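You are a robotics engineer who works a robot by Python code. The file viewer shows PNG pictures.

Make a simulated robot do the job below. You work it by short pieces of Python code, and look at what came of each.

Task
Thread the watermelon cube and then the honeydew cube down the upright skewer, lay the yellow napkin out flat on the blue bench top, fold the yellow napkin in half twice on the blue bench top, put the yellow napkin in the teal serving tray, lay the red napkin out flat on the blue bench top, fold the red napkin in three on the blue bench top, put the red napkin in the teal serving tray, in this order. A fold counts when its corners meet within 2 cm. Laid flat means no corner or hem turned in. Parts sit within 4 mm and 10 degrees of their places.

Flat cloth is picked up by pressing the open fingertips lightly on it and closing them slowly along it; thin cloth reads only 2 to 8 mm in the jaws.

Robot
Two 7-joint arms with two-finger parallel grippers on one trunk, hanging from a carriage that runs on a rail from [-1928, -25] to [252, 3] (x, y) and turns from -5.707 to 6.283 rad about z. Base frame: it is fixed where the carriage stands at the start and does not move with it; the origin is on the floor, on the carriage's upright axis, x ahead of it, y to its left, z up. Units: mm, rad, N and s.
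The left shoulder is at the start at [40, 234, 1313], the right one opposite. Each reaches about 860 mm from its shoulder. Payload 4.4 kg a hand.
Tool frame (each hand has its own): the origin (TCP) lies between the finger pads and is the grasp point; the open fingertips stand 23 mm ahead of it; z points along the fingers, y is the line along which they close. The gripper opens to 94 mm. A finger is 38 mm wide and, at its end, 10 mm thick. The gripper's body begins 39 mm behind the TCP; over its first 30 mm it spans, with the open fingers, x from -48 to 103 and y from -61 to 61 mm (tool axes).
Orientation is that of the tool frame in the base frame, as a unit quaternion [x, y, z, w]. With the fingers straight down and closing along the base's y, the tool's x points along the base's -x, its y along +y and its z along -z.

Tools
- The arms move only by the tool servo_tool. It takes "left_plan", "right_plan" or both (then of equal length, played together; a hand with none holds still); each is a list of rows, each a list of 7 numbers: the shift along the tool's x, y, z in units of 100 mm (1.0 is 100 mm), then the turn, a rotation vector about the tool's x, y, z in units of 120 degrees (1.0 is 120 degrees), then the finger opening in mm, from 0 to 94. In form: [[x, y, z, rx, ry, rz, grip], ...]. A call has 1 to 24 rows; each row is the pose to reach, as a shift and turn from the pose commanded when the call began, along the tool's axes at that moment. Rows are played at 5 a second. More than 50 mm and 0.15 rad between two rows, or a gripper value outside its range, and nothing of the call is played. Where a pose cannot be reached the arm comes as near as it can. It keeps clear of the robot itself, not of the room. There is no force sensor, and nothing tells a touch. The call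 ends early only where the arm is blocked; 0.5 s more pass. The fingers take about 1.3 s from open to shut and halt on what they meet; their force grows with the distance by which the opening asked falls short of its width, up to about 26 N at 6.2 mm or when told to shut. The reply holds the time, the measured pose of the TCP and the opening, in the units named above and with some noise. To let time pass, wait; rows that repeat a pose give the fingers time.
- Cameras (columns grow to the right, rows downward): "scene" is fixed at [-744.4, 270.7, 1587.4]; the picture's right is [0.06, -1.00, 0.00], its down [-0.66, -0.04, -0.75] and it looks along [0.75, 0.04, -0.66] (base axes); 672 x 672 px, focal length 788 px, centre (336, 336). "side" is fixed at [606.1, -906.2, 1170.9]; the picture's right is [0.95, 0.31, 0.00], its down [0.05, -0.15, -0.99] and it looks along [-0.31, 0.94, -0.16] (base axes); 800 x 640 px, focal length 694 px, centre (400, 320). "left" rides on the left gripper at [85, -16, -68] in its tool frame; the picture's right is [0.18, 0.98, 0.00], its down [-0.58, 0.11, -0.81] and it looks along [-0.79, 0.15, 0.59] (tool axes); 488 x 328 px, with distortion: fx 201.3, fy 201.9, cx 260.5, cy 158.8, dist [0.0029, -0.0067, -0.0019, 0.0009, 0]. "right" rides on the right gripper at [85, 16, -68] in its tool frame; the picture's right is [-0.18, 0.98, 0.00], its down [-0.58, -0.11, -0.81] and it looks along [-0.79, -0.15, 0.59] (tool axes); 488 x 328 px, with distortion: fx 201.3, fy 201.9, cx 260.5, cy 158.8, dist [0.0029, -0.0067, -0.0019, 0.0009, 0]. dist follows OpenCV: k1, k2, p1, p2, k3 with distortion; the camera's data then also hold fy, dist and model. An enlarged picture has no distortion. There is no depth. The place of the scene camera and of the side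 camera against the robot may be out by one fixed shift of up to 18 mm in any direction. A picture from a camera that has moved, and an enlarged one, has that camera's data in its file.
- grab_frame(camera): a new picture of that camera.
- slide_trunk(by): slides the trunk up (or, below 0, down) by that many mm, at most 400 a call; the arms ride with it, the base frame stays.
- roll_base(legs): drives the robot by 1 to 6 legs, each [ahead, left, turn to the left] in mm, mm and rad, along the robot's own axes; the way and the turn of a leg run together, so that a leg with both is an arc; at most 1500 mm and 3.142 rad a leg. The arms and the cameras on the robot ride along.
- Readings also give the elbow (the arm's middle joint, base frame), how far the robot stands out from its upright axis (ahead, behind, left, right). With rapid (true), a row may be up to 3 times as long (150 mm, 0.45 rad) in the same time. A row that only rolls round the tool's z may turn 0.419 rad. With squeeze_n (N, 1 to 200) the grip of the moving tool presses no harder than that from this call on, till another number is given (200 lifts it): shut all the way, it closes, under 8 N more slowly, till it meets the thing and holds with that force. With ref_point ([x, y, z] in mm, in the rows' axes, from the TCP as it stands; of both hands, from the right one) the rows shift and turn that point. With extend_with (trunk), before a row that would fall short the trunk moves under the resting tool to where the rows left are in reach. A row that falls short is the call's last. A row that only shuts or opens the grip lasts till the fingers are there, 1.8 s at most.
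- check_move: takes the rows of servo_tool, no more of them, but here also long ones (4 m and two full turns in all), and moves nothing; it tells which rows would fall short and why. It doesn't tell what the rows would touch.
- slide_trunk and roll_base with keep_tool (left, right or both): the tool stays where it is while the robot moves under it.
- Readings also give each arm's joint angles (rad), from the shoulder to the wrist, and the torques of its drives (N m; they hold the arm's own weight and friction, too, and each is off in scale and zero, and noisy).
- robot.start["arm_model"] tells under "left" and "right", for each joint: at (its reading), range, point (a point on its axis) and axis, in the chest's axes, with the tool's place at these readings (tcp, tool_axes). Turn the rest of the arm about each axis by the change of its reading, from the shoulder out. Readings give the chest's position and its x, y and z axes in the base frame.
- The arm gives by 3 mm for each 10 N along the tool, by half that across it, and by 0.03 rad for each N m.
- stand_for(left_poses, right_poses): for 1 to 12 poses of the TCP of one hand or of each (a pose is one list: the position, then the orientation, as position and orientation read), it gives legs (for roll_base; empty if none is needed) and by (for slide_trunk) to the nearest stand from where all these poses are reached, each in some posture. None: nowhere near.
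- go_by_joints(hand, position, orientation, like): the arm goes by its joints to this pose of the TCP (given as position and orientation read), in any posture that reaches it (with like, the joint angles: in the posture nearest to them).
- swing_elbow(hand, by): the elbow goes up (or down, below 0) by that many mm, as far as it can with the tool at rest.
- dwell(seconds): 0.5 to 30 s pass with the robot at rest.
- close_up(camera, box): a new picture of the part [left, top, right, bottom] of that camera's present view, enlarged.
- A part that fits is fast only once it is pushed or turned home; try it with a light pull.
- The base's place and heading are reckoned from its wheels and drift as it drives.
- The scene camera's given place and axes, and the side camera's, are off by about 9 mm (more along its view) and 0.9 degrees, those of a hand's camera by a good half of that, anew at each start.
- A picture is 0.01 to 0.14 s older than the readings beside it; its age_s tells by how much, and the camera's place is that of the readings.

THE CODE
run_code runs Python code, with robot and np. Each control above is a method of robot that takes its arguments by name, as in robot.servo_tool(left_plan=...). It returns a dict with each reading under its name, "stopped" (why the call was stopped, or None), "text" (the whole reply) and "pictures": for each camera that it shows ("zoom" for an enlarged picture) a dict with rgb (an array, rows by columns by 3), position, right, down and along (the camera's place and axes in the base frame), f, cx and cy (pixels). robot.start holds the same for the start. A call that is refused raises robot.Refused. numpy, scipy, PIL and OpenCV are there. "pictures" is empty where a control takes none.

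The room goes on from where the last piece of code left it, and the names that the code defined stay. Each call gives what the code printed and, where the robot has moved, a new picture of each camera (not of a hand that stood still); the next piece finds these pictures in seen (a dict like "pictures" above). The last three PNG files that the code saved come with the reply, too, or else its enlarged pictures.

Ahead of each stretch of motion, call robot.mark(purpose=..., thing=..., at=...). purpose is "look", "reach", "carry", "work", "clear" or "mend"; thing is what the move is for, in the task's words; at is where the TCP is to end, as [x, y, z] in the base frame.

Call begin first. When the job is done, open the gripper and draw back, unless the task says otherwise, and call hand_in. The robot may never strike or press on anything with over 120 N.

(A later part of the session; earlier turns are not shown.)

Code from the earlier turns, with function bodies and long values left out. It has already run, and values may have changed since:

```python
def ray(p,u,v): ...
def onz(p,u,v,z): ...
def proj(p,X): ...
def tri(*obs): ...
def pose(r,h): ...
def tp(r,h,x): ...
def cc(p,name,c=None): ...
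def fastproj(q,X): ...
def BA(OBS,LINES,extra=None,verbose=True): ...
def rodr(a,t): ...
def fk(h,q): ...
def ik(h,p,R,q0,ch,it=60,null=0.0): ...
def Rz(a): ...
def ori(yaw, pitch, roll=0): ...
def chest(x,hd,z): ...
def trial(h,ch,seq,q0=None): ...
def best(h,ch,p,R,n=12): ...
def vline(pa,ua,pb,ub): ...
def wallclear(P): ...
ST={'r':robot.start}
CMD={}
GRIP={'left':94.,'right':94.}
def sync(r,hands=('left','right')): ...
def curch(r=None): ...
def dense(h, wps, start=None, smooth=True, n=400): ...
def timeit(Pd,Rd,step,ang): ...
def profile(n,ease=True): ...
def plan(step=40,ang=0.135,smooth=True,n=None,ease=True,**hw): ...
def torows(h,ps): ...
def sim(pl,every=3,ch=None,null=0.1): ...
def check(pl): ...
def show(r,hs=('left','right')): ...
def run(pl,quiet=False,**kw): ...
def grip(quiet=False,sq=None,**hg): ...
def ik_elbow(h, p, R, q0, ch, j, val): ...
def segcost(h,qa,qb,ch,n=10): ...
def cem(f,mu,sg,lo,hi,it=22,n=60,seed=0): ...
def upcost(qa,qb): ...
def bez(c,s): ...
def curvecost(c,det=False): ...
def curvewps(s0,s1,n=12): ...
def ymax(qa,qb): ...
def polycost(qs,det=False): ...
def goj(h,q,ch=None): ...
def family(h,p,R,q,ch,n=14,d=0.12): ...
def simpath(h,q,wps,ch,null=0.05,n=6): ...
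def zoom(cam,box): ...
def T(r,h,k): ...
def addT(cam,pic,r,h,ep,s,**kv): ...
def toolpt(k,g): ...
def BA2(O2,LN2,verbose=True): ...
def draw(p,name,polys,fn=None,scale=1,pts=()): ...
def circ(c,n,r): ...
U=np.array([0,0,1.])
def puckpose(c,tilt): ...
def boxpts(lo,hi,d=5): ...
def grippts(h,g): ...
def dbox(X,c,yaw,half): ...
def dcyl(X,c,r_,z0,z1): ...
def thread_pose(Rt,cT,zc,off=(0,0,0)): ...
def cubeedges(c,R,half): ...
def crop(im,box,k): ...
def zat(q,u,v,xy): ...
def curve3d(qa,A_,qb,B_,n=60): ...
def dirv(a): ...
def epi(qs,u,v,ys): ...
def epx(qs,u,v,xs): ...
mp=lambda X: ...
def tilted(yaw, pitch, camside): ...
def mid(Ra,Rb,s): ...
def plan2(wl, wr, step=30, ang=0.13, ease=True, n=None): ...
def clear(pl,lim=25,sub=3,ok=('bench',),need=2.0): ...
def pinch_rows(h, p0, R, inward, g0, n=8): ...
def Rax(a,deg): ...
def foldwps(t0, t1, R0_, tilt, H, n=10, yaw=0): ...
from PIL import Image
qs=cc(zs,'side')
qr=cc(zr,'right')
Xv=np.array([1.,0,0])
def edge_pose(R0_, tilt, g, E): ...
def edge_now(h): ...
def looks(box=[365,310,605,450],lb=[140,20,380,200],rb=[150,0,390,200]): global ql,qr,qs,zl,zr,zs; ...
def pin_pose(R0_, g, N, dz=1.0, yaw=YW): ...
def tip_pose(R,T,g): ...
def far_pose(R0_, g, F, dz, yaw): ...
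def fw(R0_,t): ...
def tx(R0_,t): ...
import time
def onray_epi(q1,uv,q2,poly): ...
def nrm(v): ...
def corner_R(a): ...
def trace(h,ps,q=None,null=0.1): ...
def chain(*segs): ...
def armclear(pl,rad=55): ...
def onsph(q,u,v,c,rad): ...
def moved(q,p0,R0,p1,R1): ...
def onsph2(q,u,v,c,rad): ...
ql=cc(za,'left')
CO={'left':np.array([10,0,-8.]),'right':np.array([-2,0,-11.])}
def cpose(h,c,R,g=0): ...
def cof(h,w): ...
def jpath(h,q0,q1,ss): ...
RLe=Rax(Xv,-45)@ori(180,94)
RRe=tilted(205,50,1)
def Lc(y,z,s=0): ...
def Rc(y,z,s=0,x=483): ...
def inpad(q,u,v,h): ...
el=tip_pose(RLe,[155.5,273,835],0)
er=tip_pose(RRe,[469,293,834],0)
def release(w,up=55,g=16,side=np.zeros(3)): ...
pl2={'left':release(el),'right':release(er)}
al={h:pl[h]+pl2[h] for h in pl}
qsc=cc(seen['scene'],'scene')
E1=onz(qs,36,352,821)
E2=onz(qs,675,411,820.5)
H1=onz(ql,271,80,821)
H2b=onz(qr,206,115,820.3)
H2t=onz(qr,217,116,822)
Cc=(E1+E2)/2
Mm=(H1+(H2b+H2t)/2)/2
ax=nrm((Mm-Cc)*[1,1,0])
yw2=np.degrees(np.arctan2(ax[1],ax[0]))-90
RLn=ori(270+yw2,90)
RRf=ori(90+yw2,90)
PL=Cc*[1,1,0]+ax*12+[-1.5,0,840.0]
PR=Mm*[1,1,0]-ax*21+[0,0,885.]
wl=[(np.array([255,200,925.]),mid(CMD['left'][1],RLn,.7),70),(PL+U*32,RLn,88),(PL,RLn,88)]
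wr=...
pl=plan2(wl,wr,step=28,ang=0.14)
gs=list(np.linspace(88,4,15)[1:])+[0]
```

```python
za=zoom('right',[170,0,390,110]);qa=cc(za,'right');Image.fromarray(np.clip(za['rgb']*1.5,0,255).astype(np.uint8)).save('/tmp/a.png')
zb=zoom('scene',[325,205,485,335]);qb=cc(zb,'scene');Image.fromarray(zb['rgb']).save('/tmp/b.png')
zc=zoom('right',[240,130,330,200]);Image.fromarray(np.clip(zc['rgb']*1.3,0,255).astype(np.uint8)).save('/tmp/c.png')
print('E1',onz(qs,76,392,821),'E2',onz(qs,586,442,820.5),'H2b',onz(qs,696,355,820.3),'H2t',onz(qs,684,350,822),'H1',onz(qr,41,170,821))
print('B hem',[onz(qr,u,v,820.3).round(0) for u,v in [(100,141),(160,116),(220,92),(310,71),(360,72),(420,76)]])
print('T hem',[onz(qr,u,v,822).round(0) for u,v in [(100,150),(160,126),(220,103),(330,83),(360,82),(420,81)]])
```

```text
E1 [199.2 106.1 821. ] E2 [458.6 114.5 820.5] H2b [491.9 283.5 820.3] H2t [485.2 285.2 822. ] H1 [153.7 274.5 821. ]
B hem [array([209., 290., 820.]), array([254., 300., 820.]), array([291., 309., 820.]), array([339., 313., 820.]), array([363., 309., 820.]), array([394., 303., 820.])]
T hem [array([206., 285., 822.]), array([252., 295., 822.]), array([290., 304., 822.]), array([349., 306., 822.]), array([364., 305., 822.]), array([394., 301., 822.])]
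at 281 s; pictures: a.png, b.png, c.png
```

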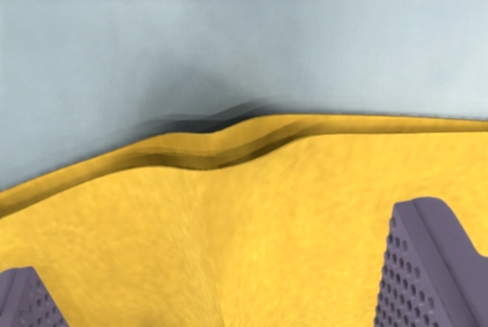

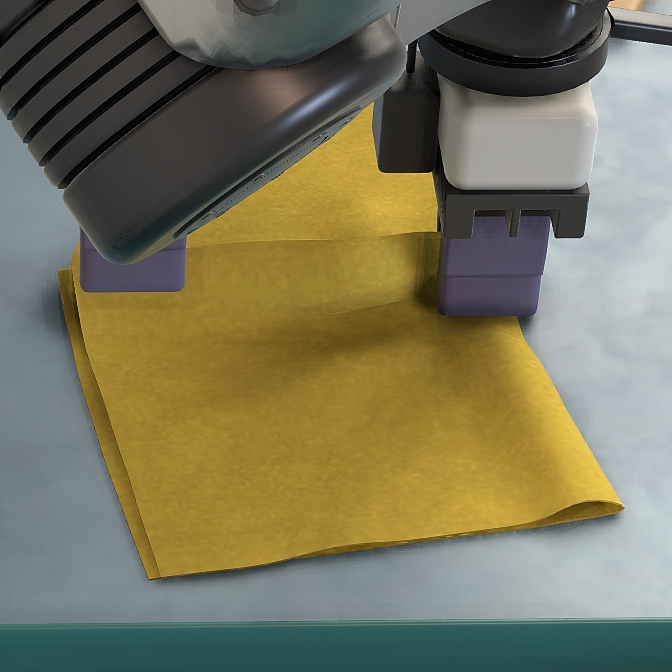

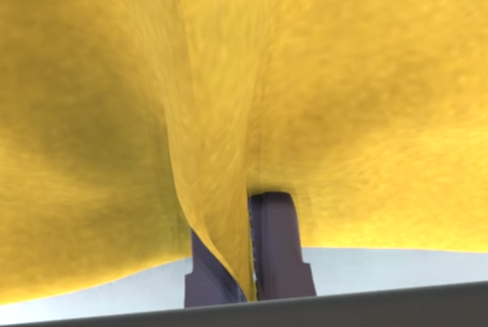

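```python
RRt=Rz(2)@Rax(Xv,-15)@ori(90,90)
def corner_pose(R,K,g): return np.array(K,float)-23*R[:,2]-19*R[:,0],R,g
KR=np.array([320.5,306.3,818.2])
wr=[corner_pose(RRt,KR+U*14,88),corner_pose(RRt,KR,88)]
pl=plan(step=14,right=wr);clear(pl);check(pl)
robot.mark(purpose='reach',thing='yellow napkin',at=list(map(float,wr[-1][0])))
r=run(pl)
za=zoom('right',[140,40,400,160]);qa=cc(za,'right');Image.fromarray(np.clip(za['rgb']*1.5,0,255).astype(np.uint8)).save('/tmp/a.png')
zb=zoom('right',[150,80,210,130]);Image.fromarray(np.clip(zb['rgb']*1.5,0,255).astype(np.uint8)).save('/tmp/b.png')
zc=zoom('right',[330,45,390,95]);Image.fromarray(np.clip(zc['rgb']*1.5,0,255).astype(np.uint8)).save('/tmp/c.png')
```

```text
right clearances {'bench': (-0.8, 5)}
every row is in reach
right [320.5 293.8 848.6] dev [-0.4 -0.1  3.3] 0.002 grip 87.5 q [ 0.68  0.58 -1.62  1.73  0.96 -1.3  -1.93] elb [602.3, 244.6, 1140.1]
t 282.2 chest [189.5, 1.4, 1396.4] stopped None
at 282 s; pictures: scene, right, side, a.png, b.png, c.png
```

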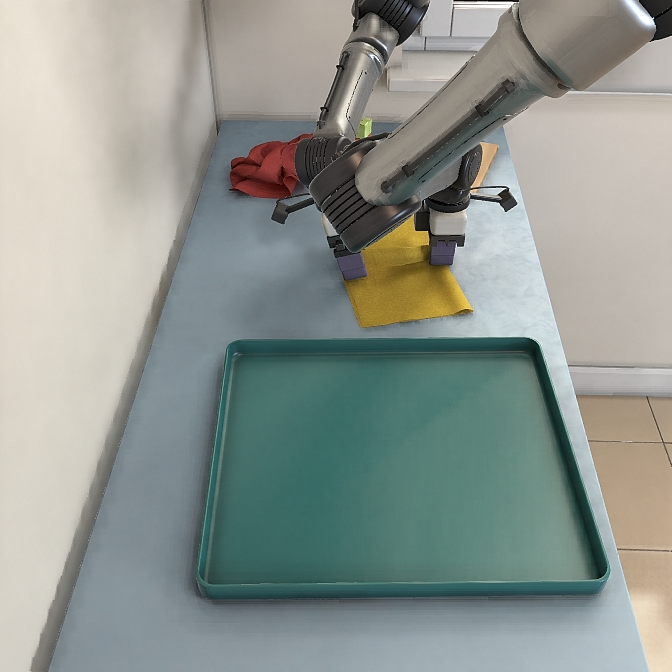

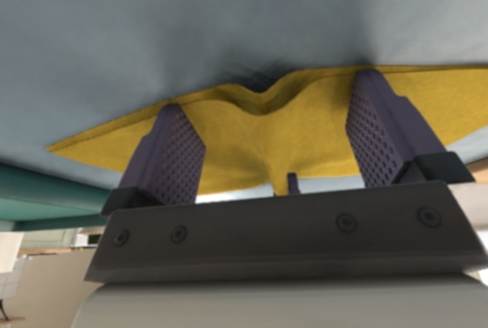

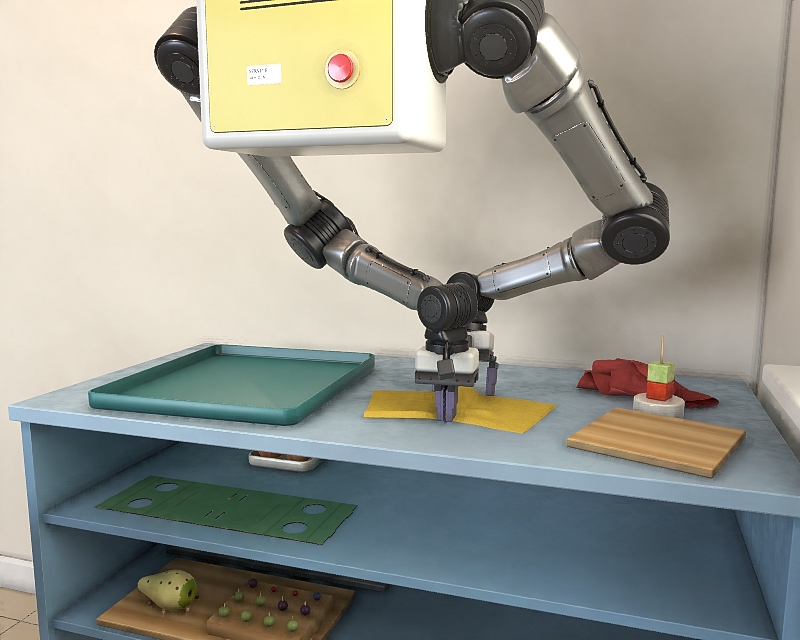

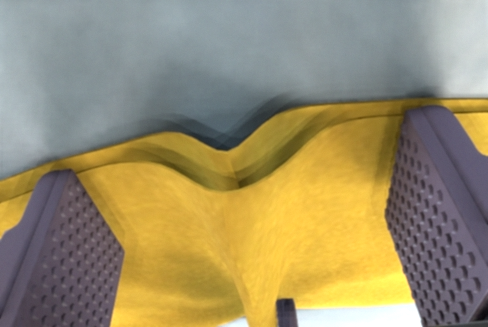

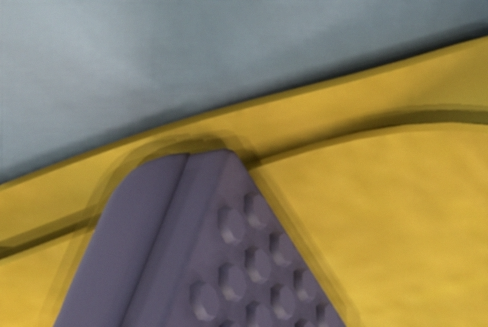

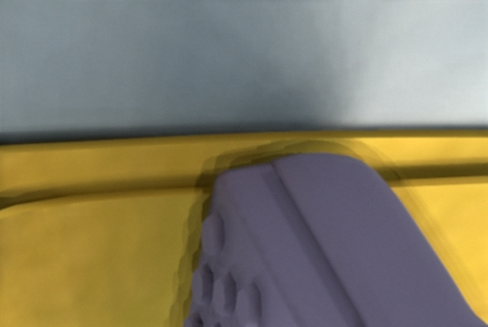

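```python
robot.mark(purpose='work',thing='yellow napkin, second fold',at=list(map(float,wr[-1][0])))
r=run({'right':[corner_pose(RRt,KR+[0,0.6,0],g) for g in np.linspace(88,48,8)[1:]]})
za=zoom('right',[140,40,400,200]);qa=cc(za,'right');Image.fromarray(np.clip(za['rgb']*1.5,0,255).astype(np.uint8)).save('/tmp/a.png')
```

```text
right [321.5 295.5 847.8] dev [0.6 1.  2.5] 0.002 grip 47.7 q [ 0.68  0.58 -1.62  1.73  0.96 -1.3  -1.93] elb [602.3, 244.6, 1140.1]
t 285.4 chest [189.6, 1.6, 1396.1] stopped None
at 285 s; pictures: scene, right, side, a.png
```

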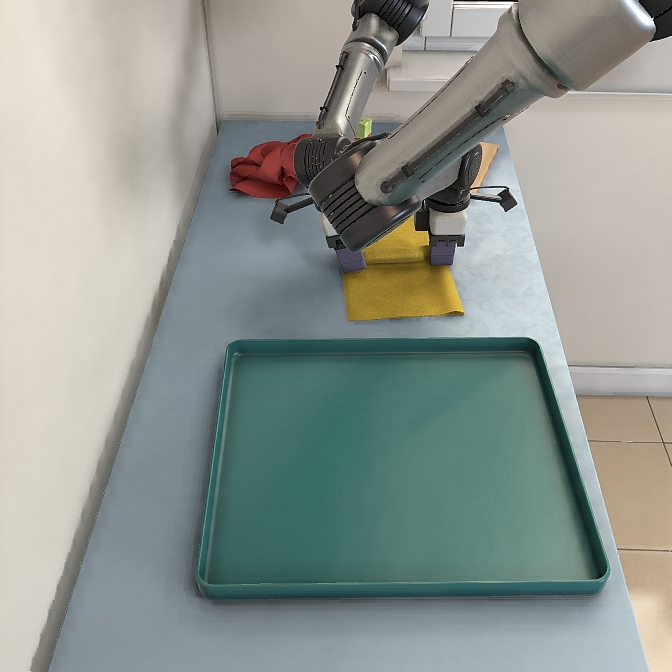

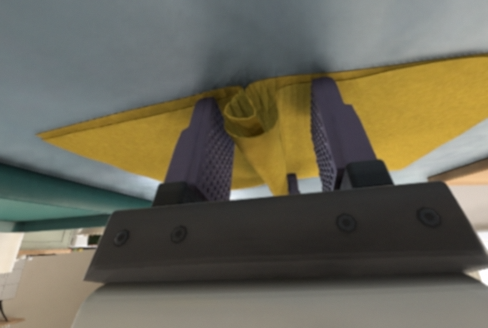

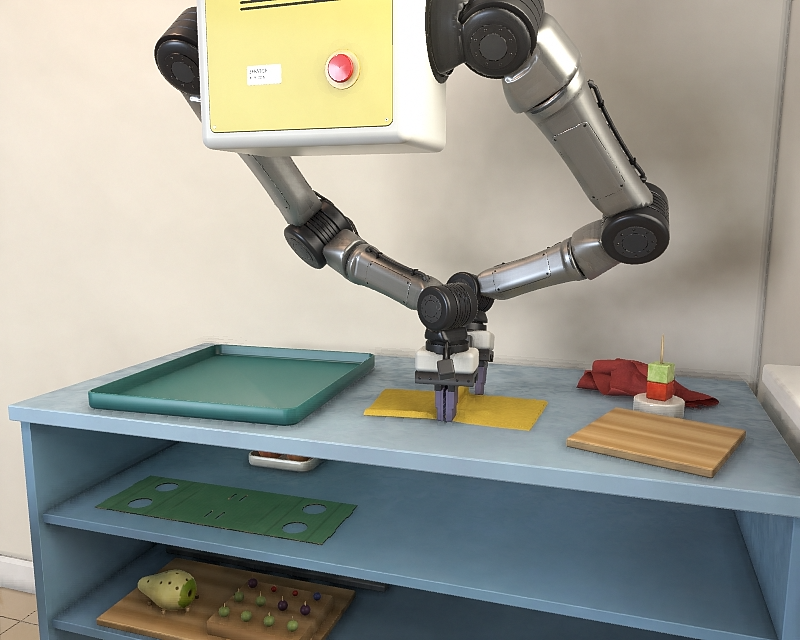

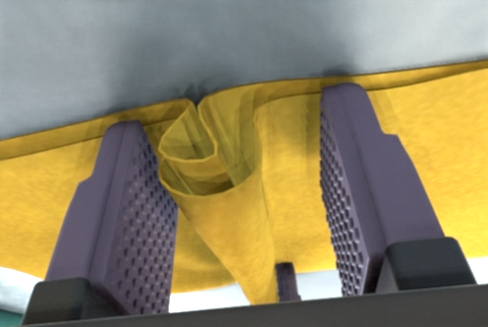

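```python
r=run({'right':[corner_pose(RRt,KR+[0,0.6,0],g) for g in list(np.linspace(48,4,8)[1:])+[0]]},quiet=True);r=grip(right=0)
za=zoom('right',[200,50,330,200]);qa=cc(za,'right');Image.fromarray(np.clip(za['rgb']*1.5,0,255).astype(np.uint8)).save('/tmp/a.png')
zs=zoom('side',[340,330,590,460]);qs=cc(zs,'side');Image.fromarray(zs['rgb']).save('/tmp/b.png')
zb=zoom('scene',[325,205,485,335]);qb=cc(zb,'scene');Image.fromarray(zb['rgb']).save('/tmp/c.png')
```

```text
right [322.  296.1 849.3] dev [1.1 1.6 4. ] 0.005 grip 4.4 q [ 0.68  0.57 -1.62  1.73  0.97 -1.31 -1.93] elb [602.3, 244.6, 1140.1]
t 293.0 chest [189.7, 1.6, 1396.1] stopped None
at 293 s; pictures: scene, right, side, a.png, b.png, c.png
```

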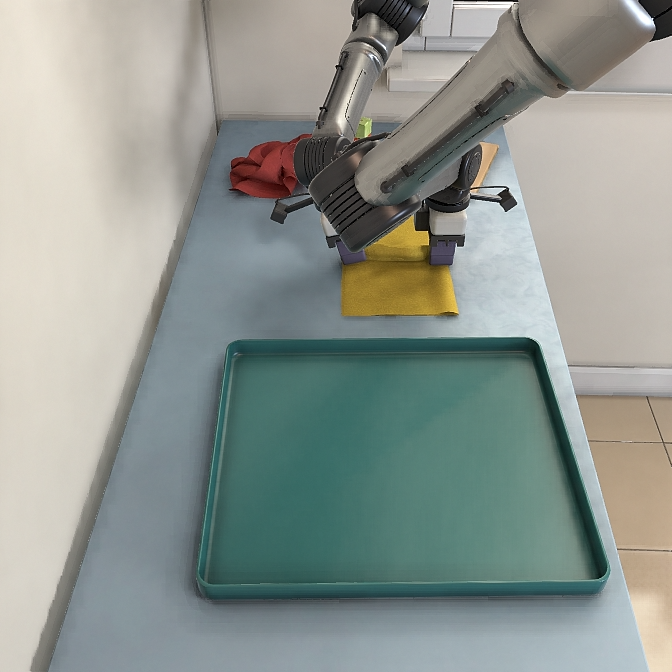

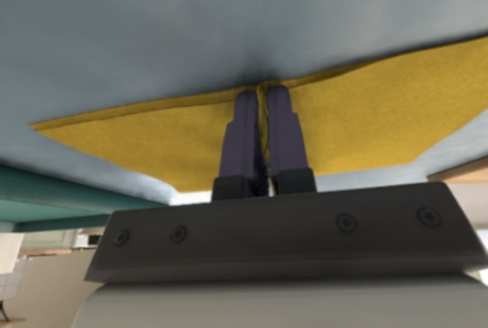

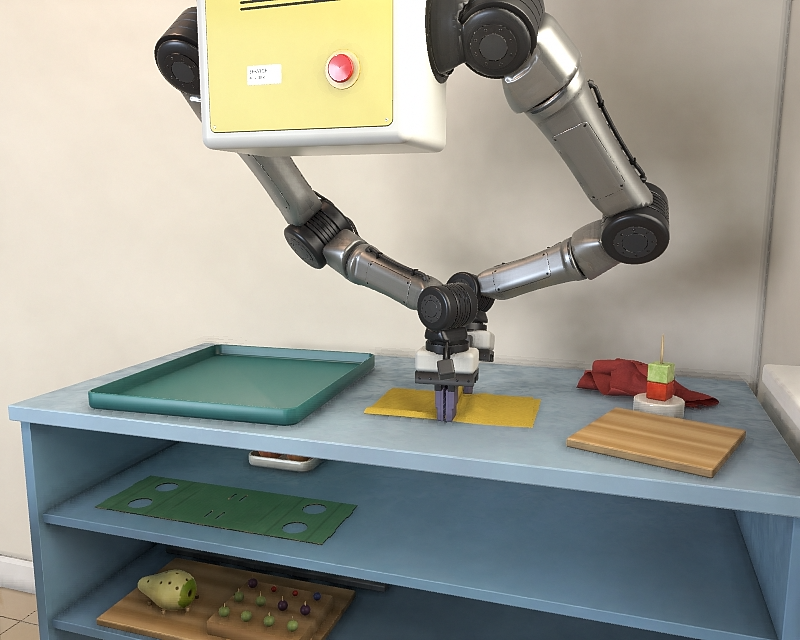

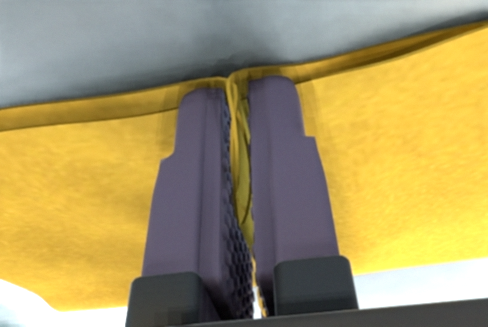

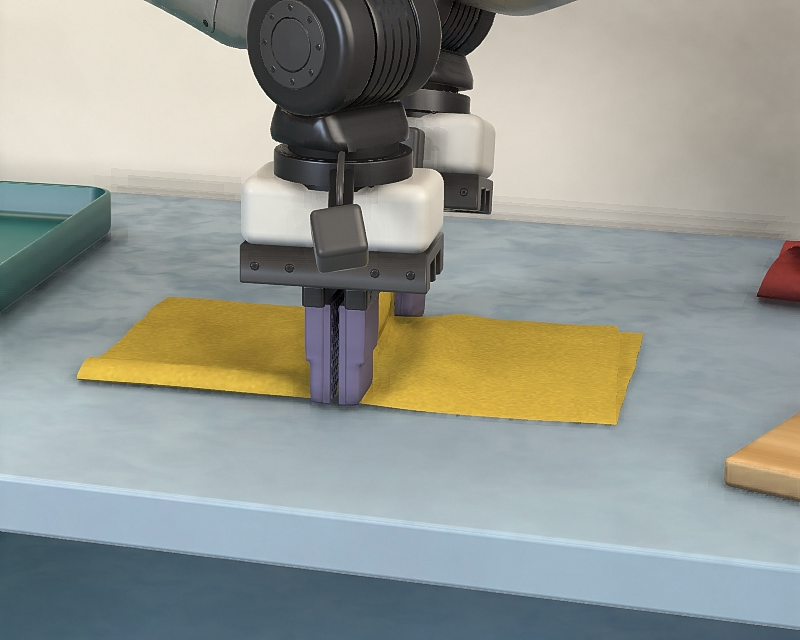

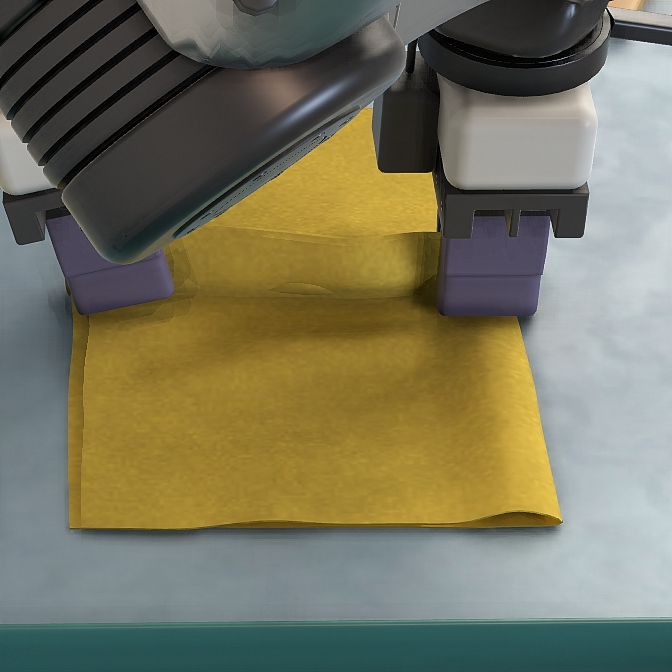

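```python
print('E1',onz(qs,77,378,821),onz(qb,563,522,822),'E2',onz(qs,617,425,820.5))
print('H1b',onz(qb,69,528,820.3),'H1t',onz(qb,81,527,821.3),'H2b',onz(qs,644,334,820.3),'H2t',onz(qs,619,326,823))
for h in CO: p,R=pose(ST['r'],h);print(h,p+23*R[:,2])
```

```text
E1 [190.6 129.1 821. ] [190.8 127.8 822. ] E2 [468.9 145.6 820.5]
H1b [181.1 305.8 820.3] H1t [180.6 301.5 821.3] H2b [459.6 316.5 820.3] H2t [445.1 318.8 823. ]
left [329.2 148.7 820.7]
right [322.3 290.1 827.1]
at 293 s; pictures: none, as the robot has not moved
```

```python
pL,RL_=CMD['left'];pR,RR_=CMD['right']
piv=np.array([325,220,820.])
def both(d,t=0,yaw=0):
    # both hands as one rigid body: shift d, fingers leaning to +x by t about the line of the fingertips
    T=Rz(yaw)@Rax(ax,-t);o=np.array([piv[0],piv[1],818.])
    return (o+d+T@(pL-o),T@RL_,0),(o+d+T@(pR-o),T@RR_,0)
W=[both([1,0,26]),both([62,0,158],9,-3)]
pl=plan2([w[0] for w in W],[w[1] for w in W],step=22);print(len(pl['left']))
W2=[both([35,0,150],12,-3),both([-5,0,135],16,-3),both([-140,0,20],36,-3)]
al=chain(lambda:pl,lambda:plan2([w[0] for w in W2],[w[1] for w in W2],step=22));armclear(al);clear(al);check(al)
```

```text
10
left margin 0.22 err 0.0 dq 0.11 end [ 0.39  0.61 -1.75  1.97  0.21 -0.7   1.72] forearm {}
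right margin 0.29 err 0.0 dq 0.11 end [ 0.89 -0.11 -2.    1.21  1.26 -1.7  -1.49] forearm {}
left clearances {'bench': (1.6, 1), 'tray': (7.4, 24)}
right clearances {'bench': (2.8, 1), 'tray': (17.9, 24)}
every row is in reach
at 293 s; pictures: scene, side
```

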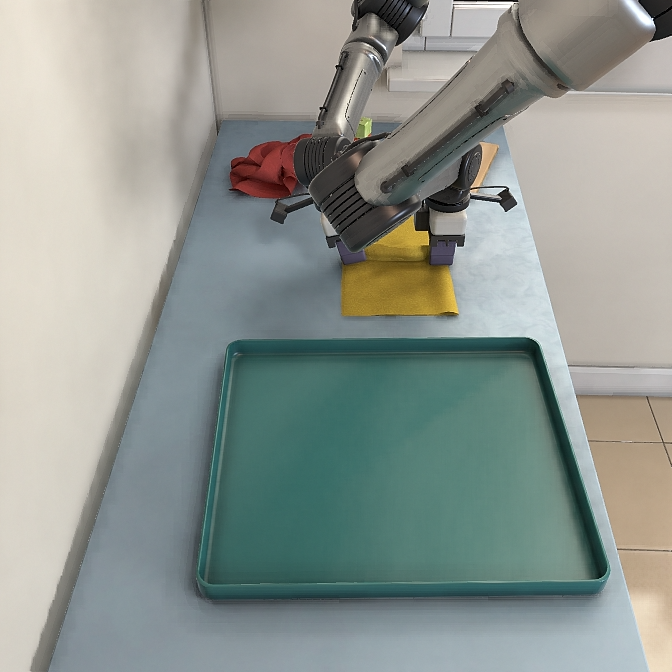

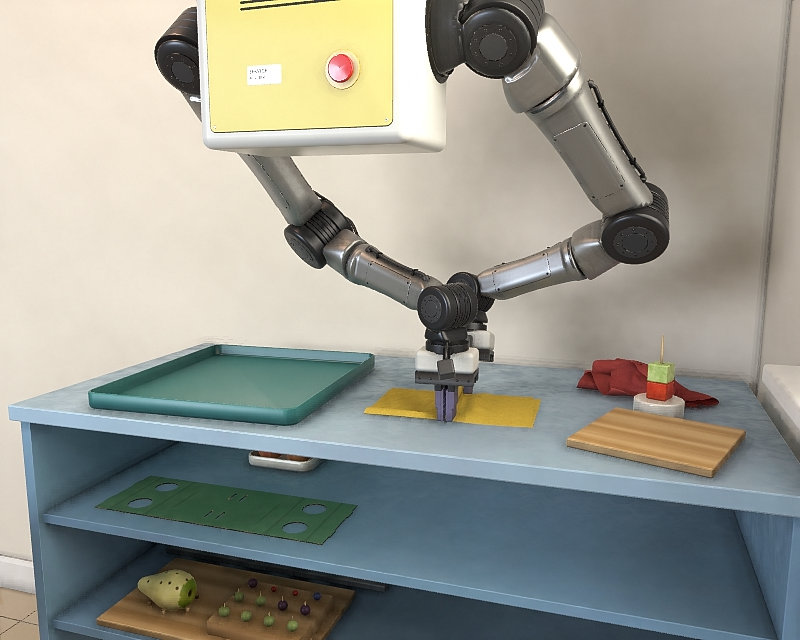

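```python
W=[both([1,0,26]),both([88,0,158],10,-3)]
pl=plan2([w[0] for w in W],[w[1] for w in W],step=22);armclear(pl);clear(pl);check(pl)
robot.mark(purpose='work',thing='yellow napkin, second fold',at=list(map(float,W[-1][1][0])))
r=run(pl);time.sleep(1.5);looks([420,270,580,440],[160,0,360,170],[160,0,360,170])
```

```text
left margin 0.17 err 0.0 dq 0.06 end [ 0.68 -0.24 -1.76  1.75  0.65 -1.61  2.  ] forearm {}
right margin 0.34 err 0.0 dq 0.06 end [ 0.96  0.85 -1.65  2.17  1.15 -1.59 -1.73] forearm {}
left clearances {'bench': (1.9, 1)}
right clearances {'bench': (3.1, 1)}
every row is in reach
left [409.6 151.1 998.6] dev [2.3 2.5 1.4] 0.008 grip 2.8 q [ 0.87 -0.29 -1.89  1.74  0.81 -1.47  2.15] elb [93.4, 303.6, 1162.2]
right [ 408.9  294.  1002.1] dev [ 0.8 -0.6 -0.9] 0.003 grip 4.3 q [ 0.87  0.86 -1.55  2.18  1.12 -1.64 -1.76] elb [687.8, 241.9, 1224.8]
t 295.5 chest [187.9, 0.6, 1396.8] stopped None
at 297 s; pictures: scene, right, left, side, a.png, b.png, c.png
```

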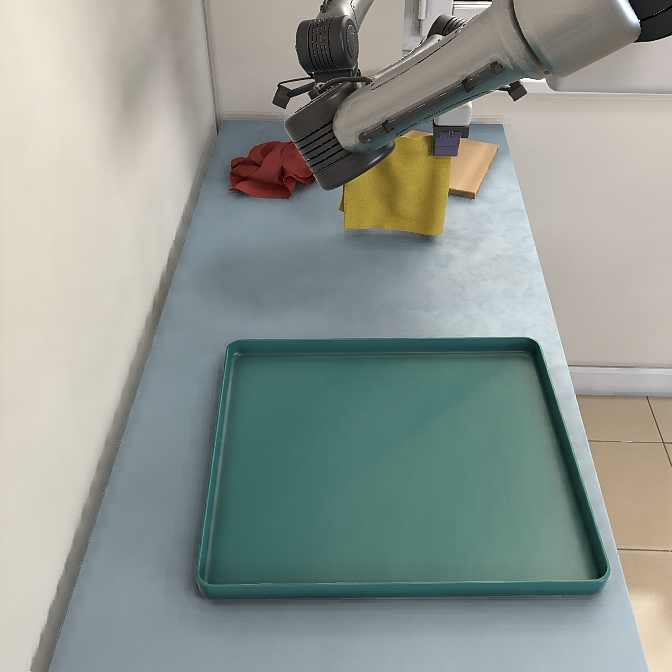

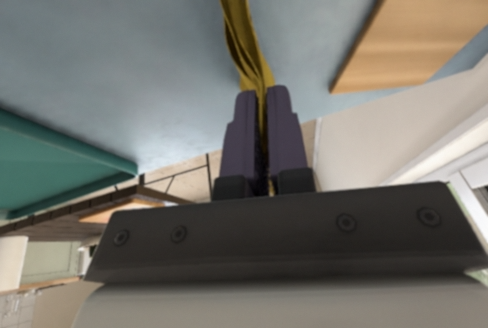

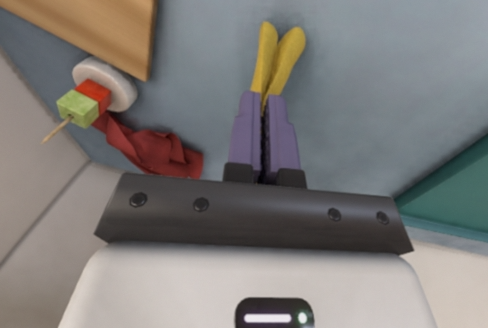

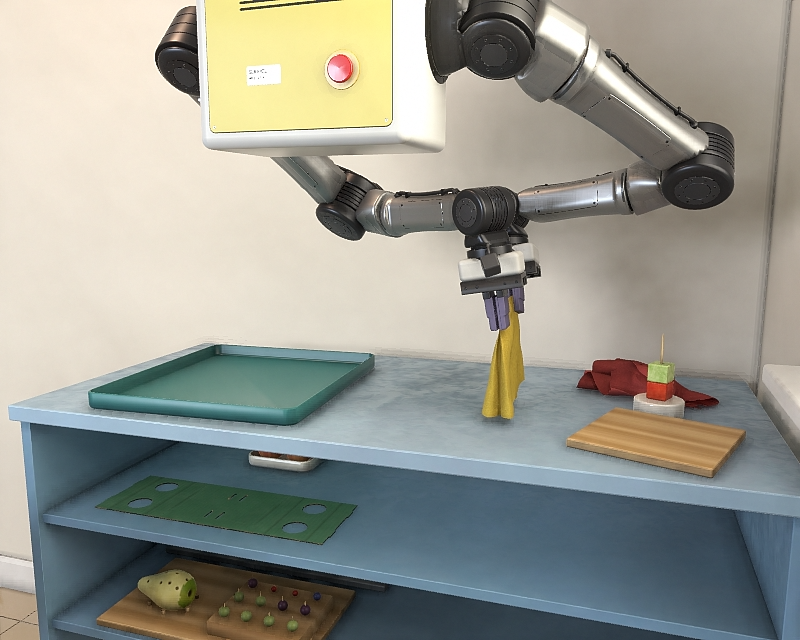

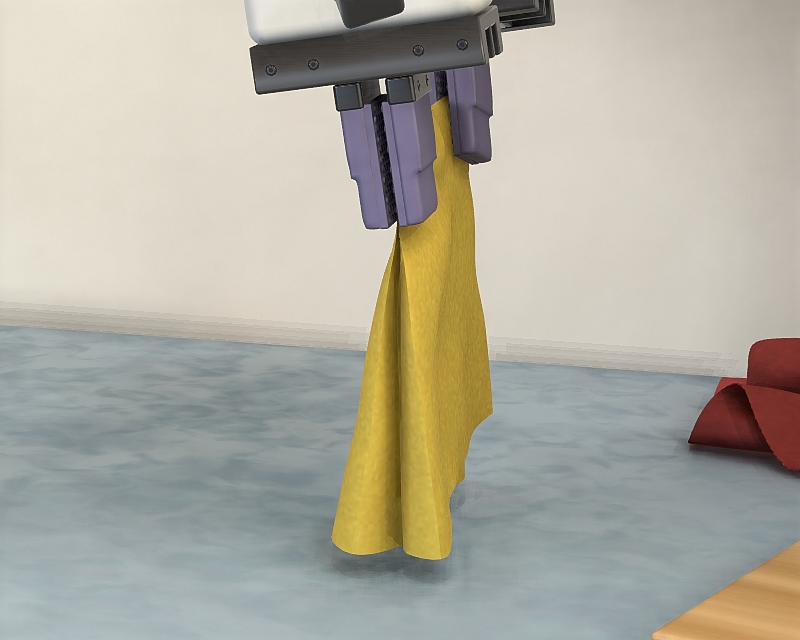

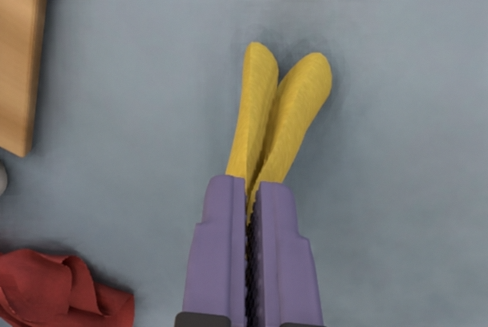

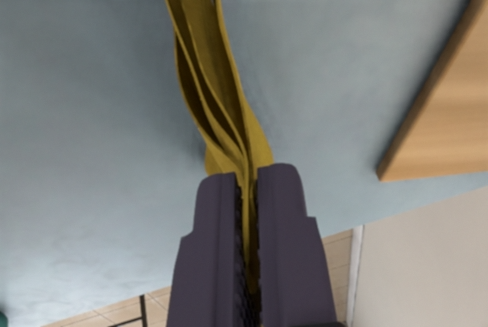

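```python
import inspect
for cam in ['scene','side']:
    p=robot.grab_frame(camera=cam)['pictures'][cam]
    Image.fromarray(p['rgb']).save(f'/tmp/{cam}.png')
z=zoom('side',[365,280,605,450]);Image.fromarray(z['rgb']).save('/tmp/a.png')
print(CMD,GRIP); print(pL,pR,ax,piv); print(RL_,RR_)
```

```text
{'left': (array([407.3, 148.6, 997.2]), array([[ 0. , -1. ,  0.2],
       [-1. , -0. ,  0. ],
       [ 0. , -0.2, -1. ]])), 'right': (array([ 408.1,  294.6, 1003. ]), array([[ 0.1,  1. ,  0.2],
       [ 1. , -0. , -0.3],
       [-0.3,  0.2, -1. ]]))} {'left': 0.0, 'right': 0.0}
[326.9 148.7 840. ] [320.9 294.5 845.3] [-0.1  1.   0. ] [325. 220. 820.]
[[ 0.1 -1.   0. ]
 [-1.  -0.1 -0. ]
 [ 0.   0.  -1. ]] [[-0.   1.   0. ]
 [ 1.   0.  -0.3]
 [-0.3  0.  -1. ]]
at 297 s; pictures: scene.png, side.png, a.png
```

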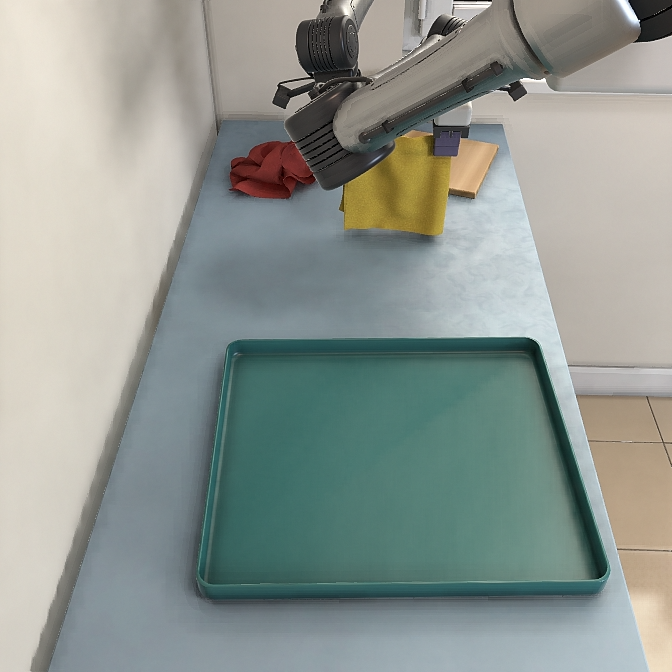

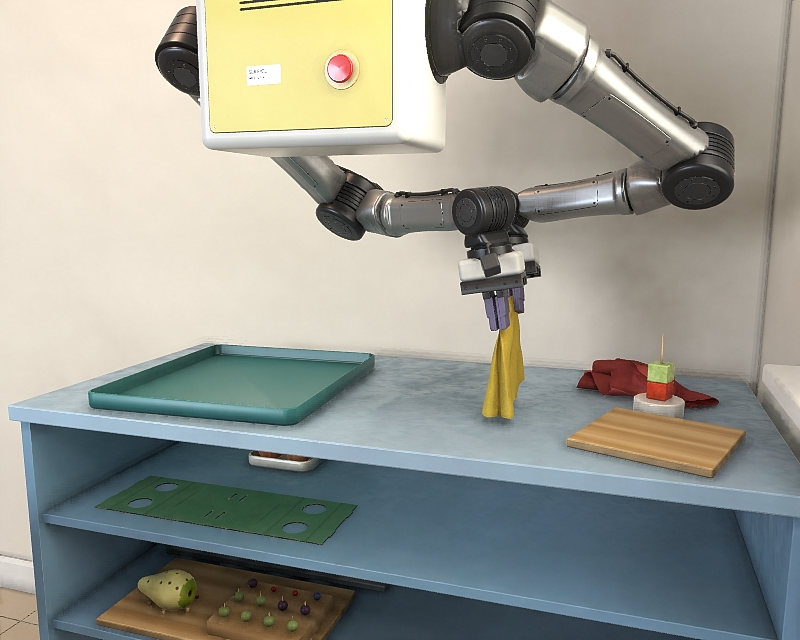

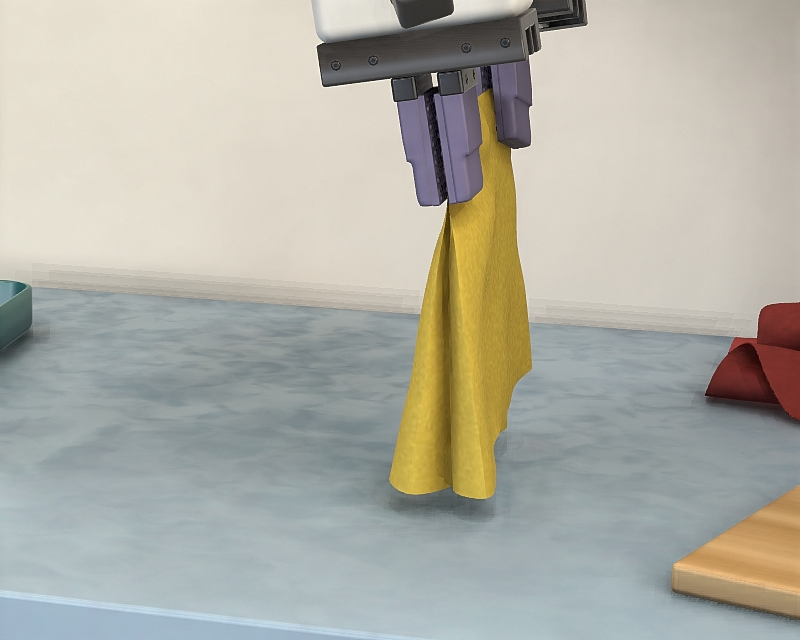

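```python
W=[both([61,0,148],12,-3),both([5,0,129],17,-3)]
pl=plan2([w[0] for w in W],[w[1] for w in W],step=20)
clear(pl);armclear(pl)
robot.mark(purpose='work',thing='yellow napkin',at=list(map(float,both([-115,0,20],35,-3)[0][0])))
run(pl)
looks([335,290,575,450])
```

```text
left clearances {}
right clearances {}
left margin 0.15 err 0.0 dq 0.06 end [ 0.73  0.02 -1.87  1.99  0.54 -1.42  2.07] forearm {}
right margin 0.32 err 0.0 dq 0.07 end [ 0.97  0.55 -1.74  2.01  1.14 -1.68 -1.53] forearm {}
left [321.6 148.7 968.8] dev [-0.2  0.1  1.5] 0.006 grip 2.8 q [ 0.86 -0.03 -1.99  2.    0.61 -1.34  2.22] elb [-3.3, 320.7, 1145.3]
right [321.9 293.8 972.9] dev [ 0.1 -0.7 -0.4] 0.003 grip 4.2 q [ 0.85  0.55 -1.6   2.02  1.08 -1.78 -1.57] elb [595.0, 289.6, 1175.0]
t 298.6 chest [188.1, 0.6, 1396.8] stopped None
at 299 s; pictures: scene, right, left, side, a.png, b.png, c.png
```

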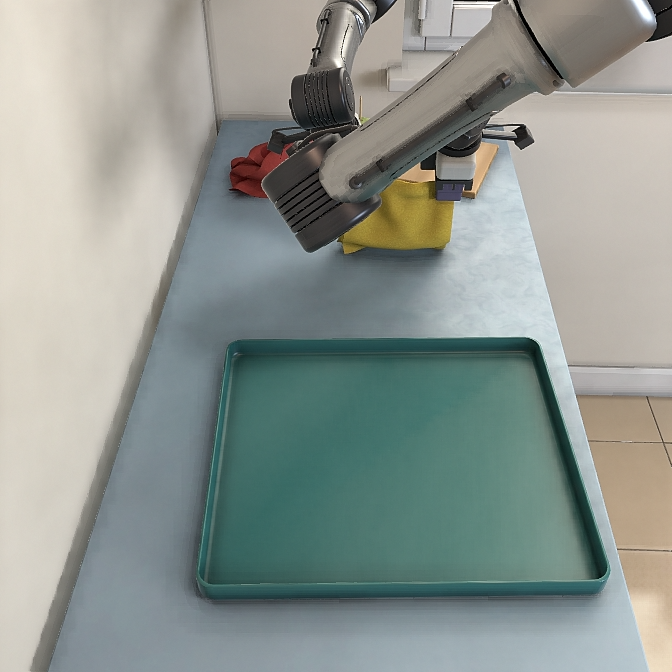

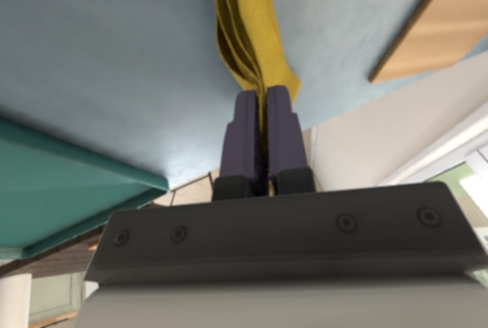

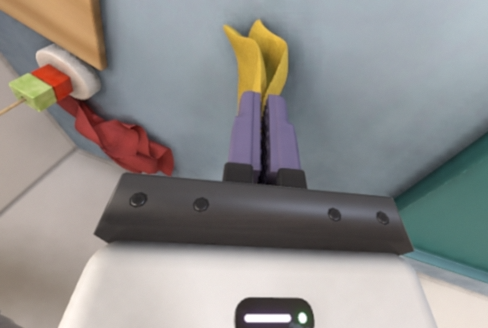

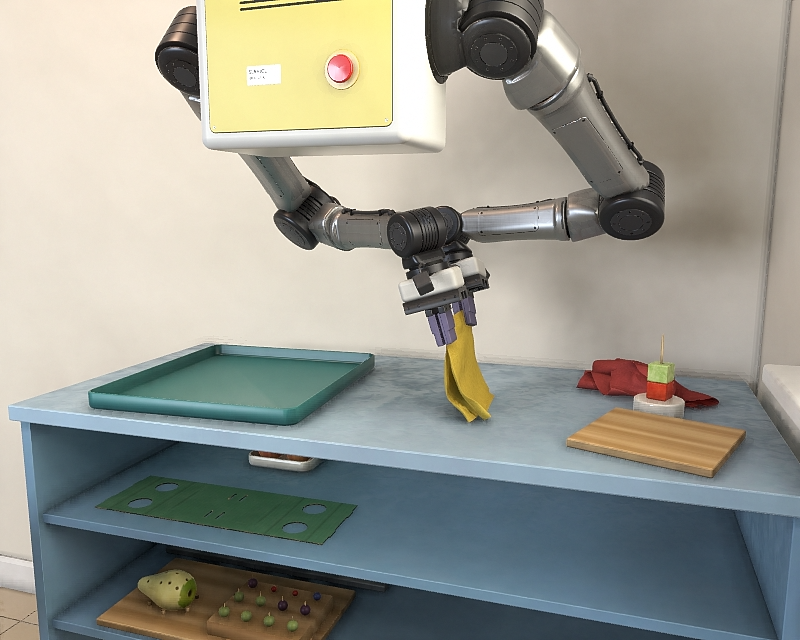

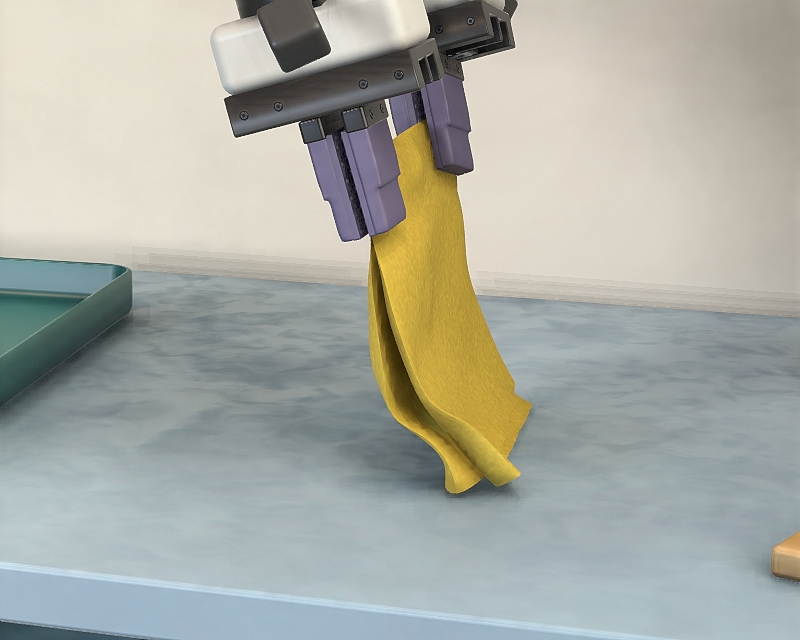

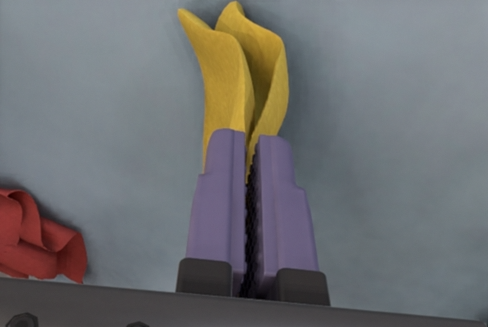

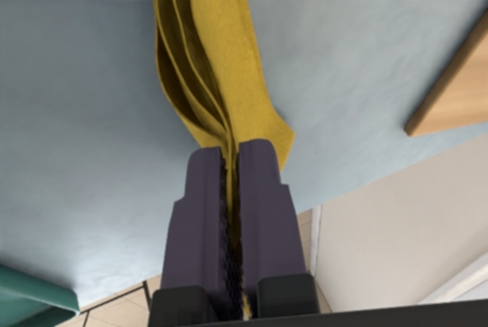

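```python
z=zoom('scene',[320,165,470,275]);Image.fromarray(z['rgb']).save('/tmp/a.png');qq=cc(z,'scene')
z2=zoom('side',[425,350,525,440]);Image.fromarray(z2['rgb']).save('/tmp/b.png')
```

```text
at 300 s; pictures: a.png, b.png
```

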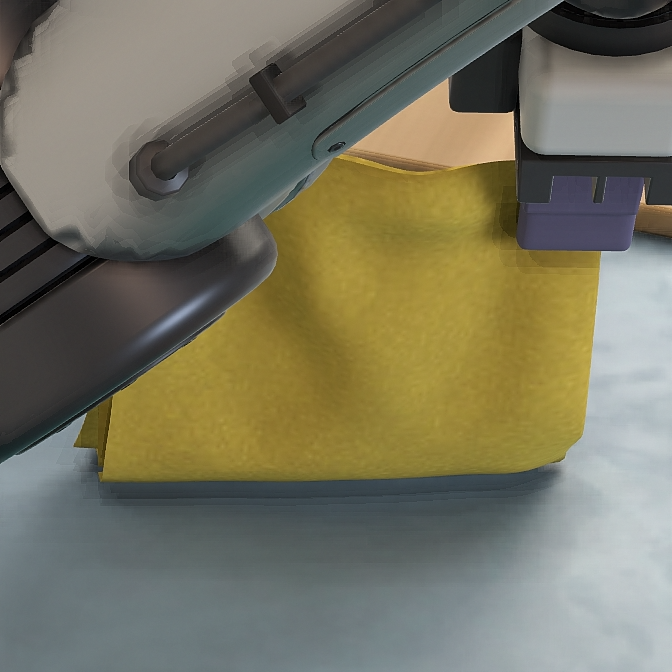

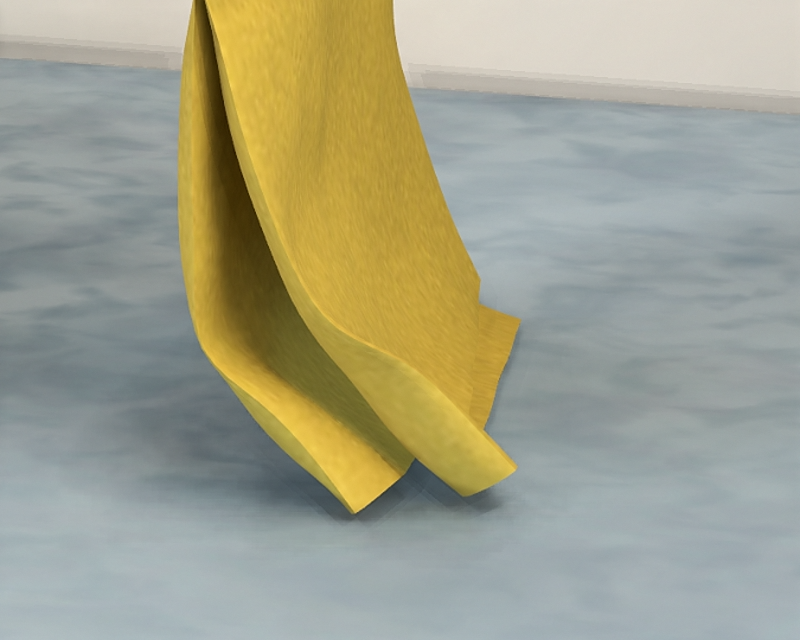

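```python
W=[both([-48,0,86],27,-3),both([-104,0,14],42,-3)]
pl=plan2([w[0] for w in W],[w[1] for w in W],step=24)
clear(pl);armclear(pl)
wl,wr=W[-1]
p2=chain(lambda:pl,lambda:{'left':release(wl),'right':release(wr)})
clear(p2);armclear(p2)
```

```text
left clearances {'bench': (3.9, 9), 'tray': (19.1, 9)}
right clearances {'bench': (7.0, 9)}
left margin 0.43 err 0.0 dq 0.13 end [ 0.47  0.52 -1.86  1.88  0.1  -0.57  1.9 ] forearm {}
right margin 0.23 err 0.0 dq 0.13 end [ 0.86 -0.06 -1.99  1.2   1.21 -1.78 -1.49] forearm {}
left clearances {'bench': (0.0, 11), 'tray': (19.1, 10)}
right clearances {'bench': (3.2, 11)}
left margin 0.39 err 0.0 dq 0.13 end [ 0.44  0.67 -1.77  2.12  0.19 -0.67  1.77] forearm {}
right margin 0.16 err 0.0 dq 0.13 end [ 0.97 -0.12 -1.97  1.26  1.34 -1.85 -1.43] forearm {}
at 300 s; pictures: none, as the robot has not moved
```

```python
W=[both([-48,0,86],27,-3),both([-104,0,16],42,-3)]
pl=plan2([w[0] for w in W],[w[1] for w in W],step=24)
clear(pl)
run(pl)
looks([335,330,535,450],[100,0,400,200],[100,0,400,200])
```

```text
left clearances {'bench': (5.9, 9), 'tray': (20.6, 9)}
right clearances {'bench': (9.0, 9)}
left [207.  150.1 848.4] dev [ 1.9  1.6 -0.3] 0.006 grip 2.8 q [ 0.63  0.46 -2.07  1.89 -0.07 -0.56  2.23] elb [-185.1, 240.7, 1106.9]
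right [205.5 292.4 855.1] dev [ 3.1 -2.   0.4] 0.003 grip 4.2 q [ 0.83 -0.04 -1.94  1.22  1.17 -1.81 -1.49] elb [379.0, 311.6, 1140.2]
t 301.8 chest [189.5, 2.4, 1396.5] stopped None
at 302 s; pictures: scene, right, left, side, a.png, b.png, c.png
```

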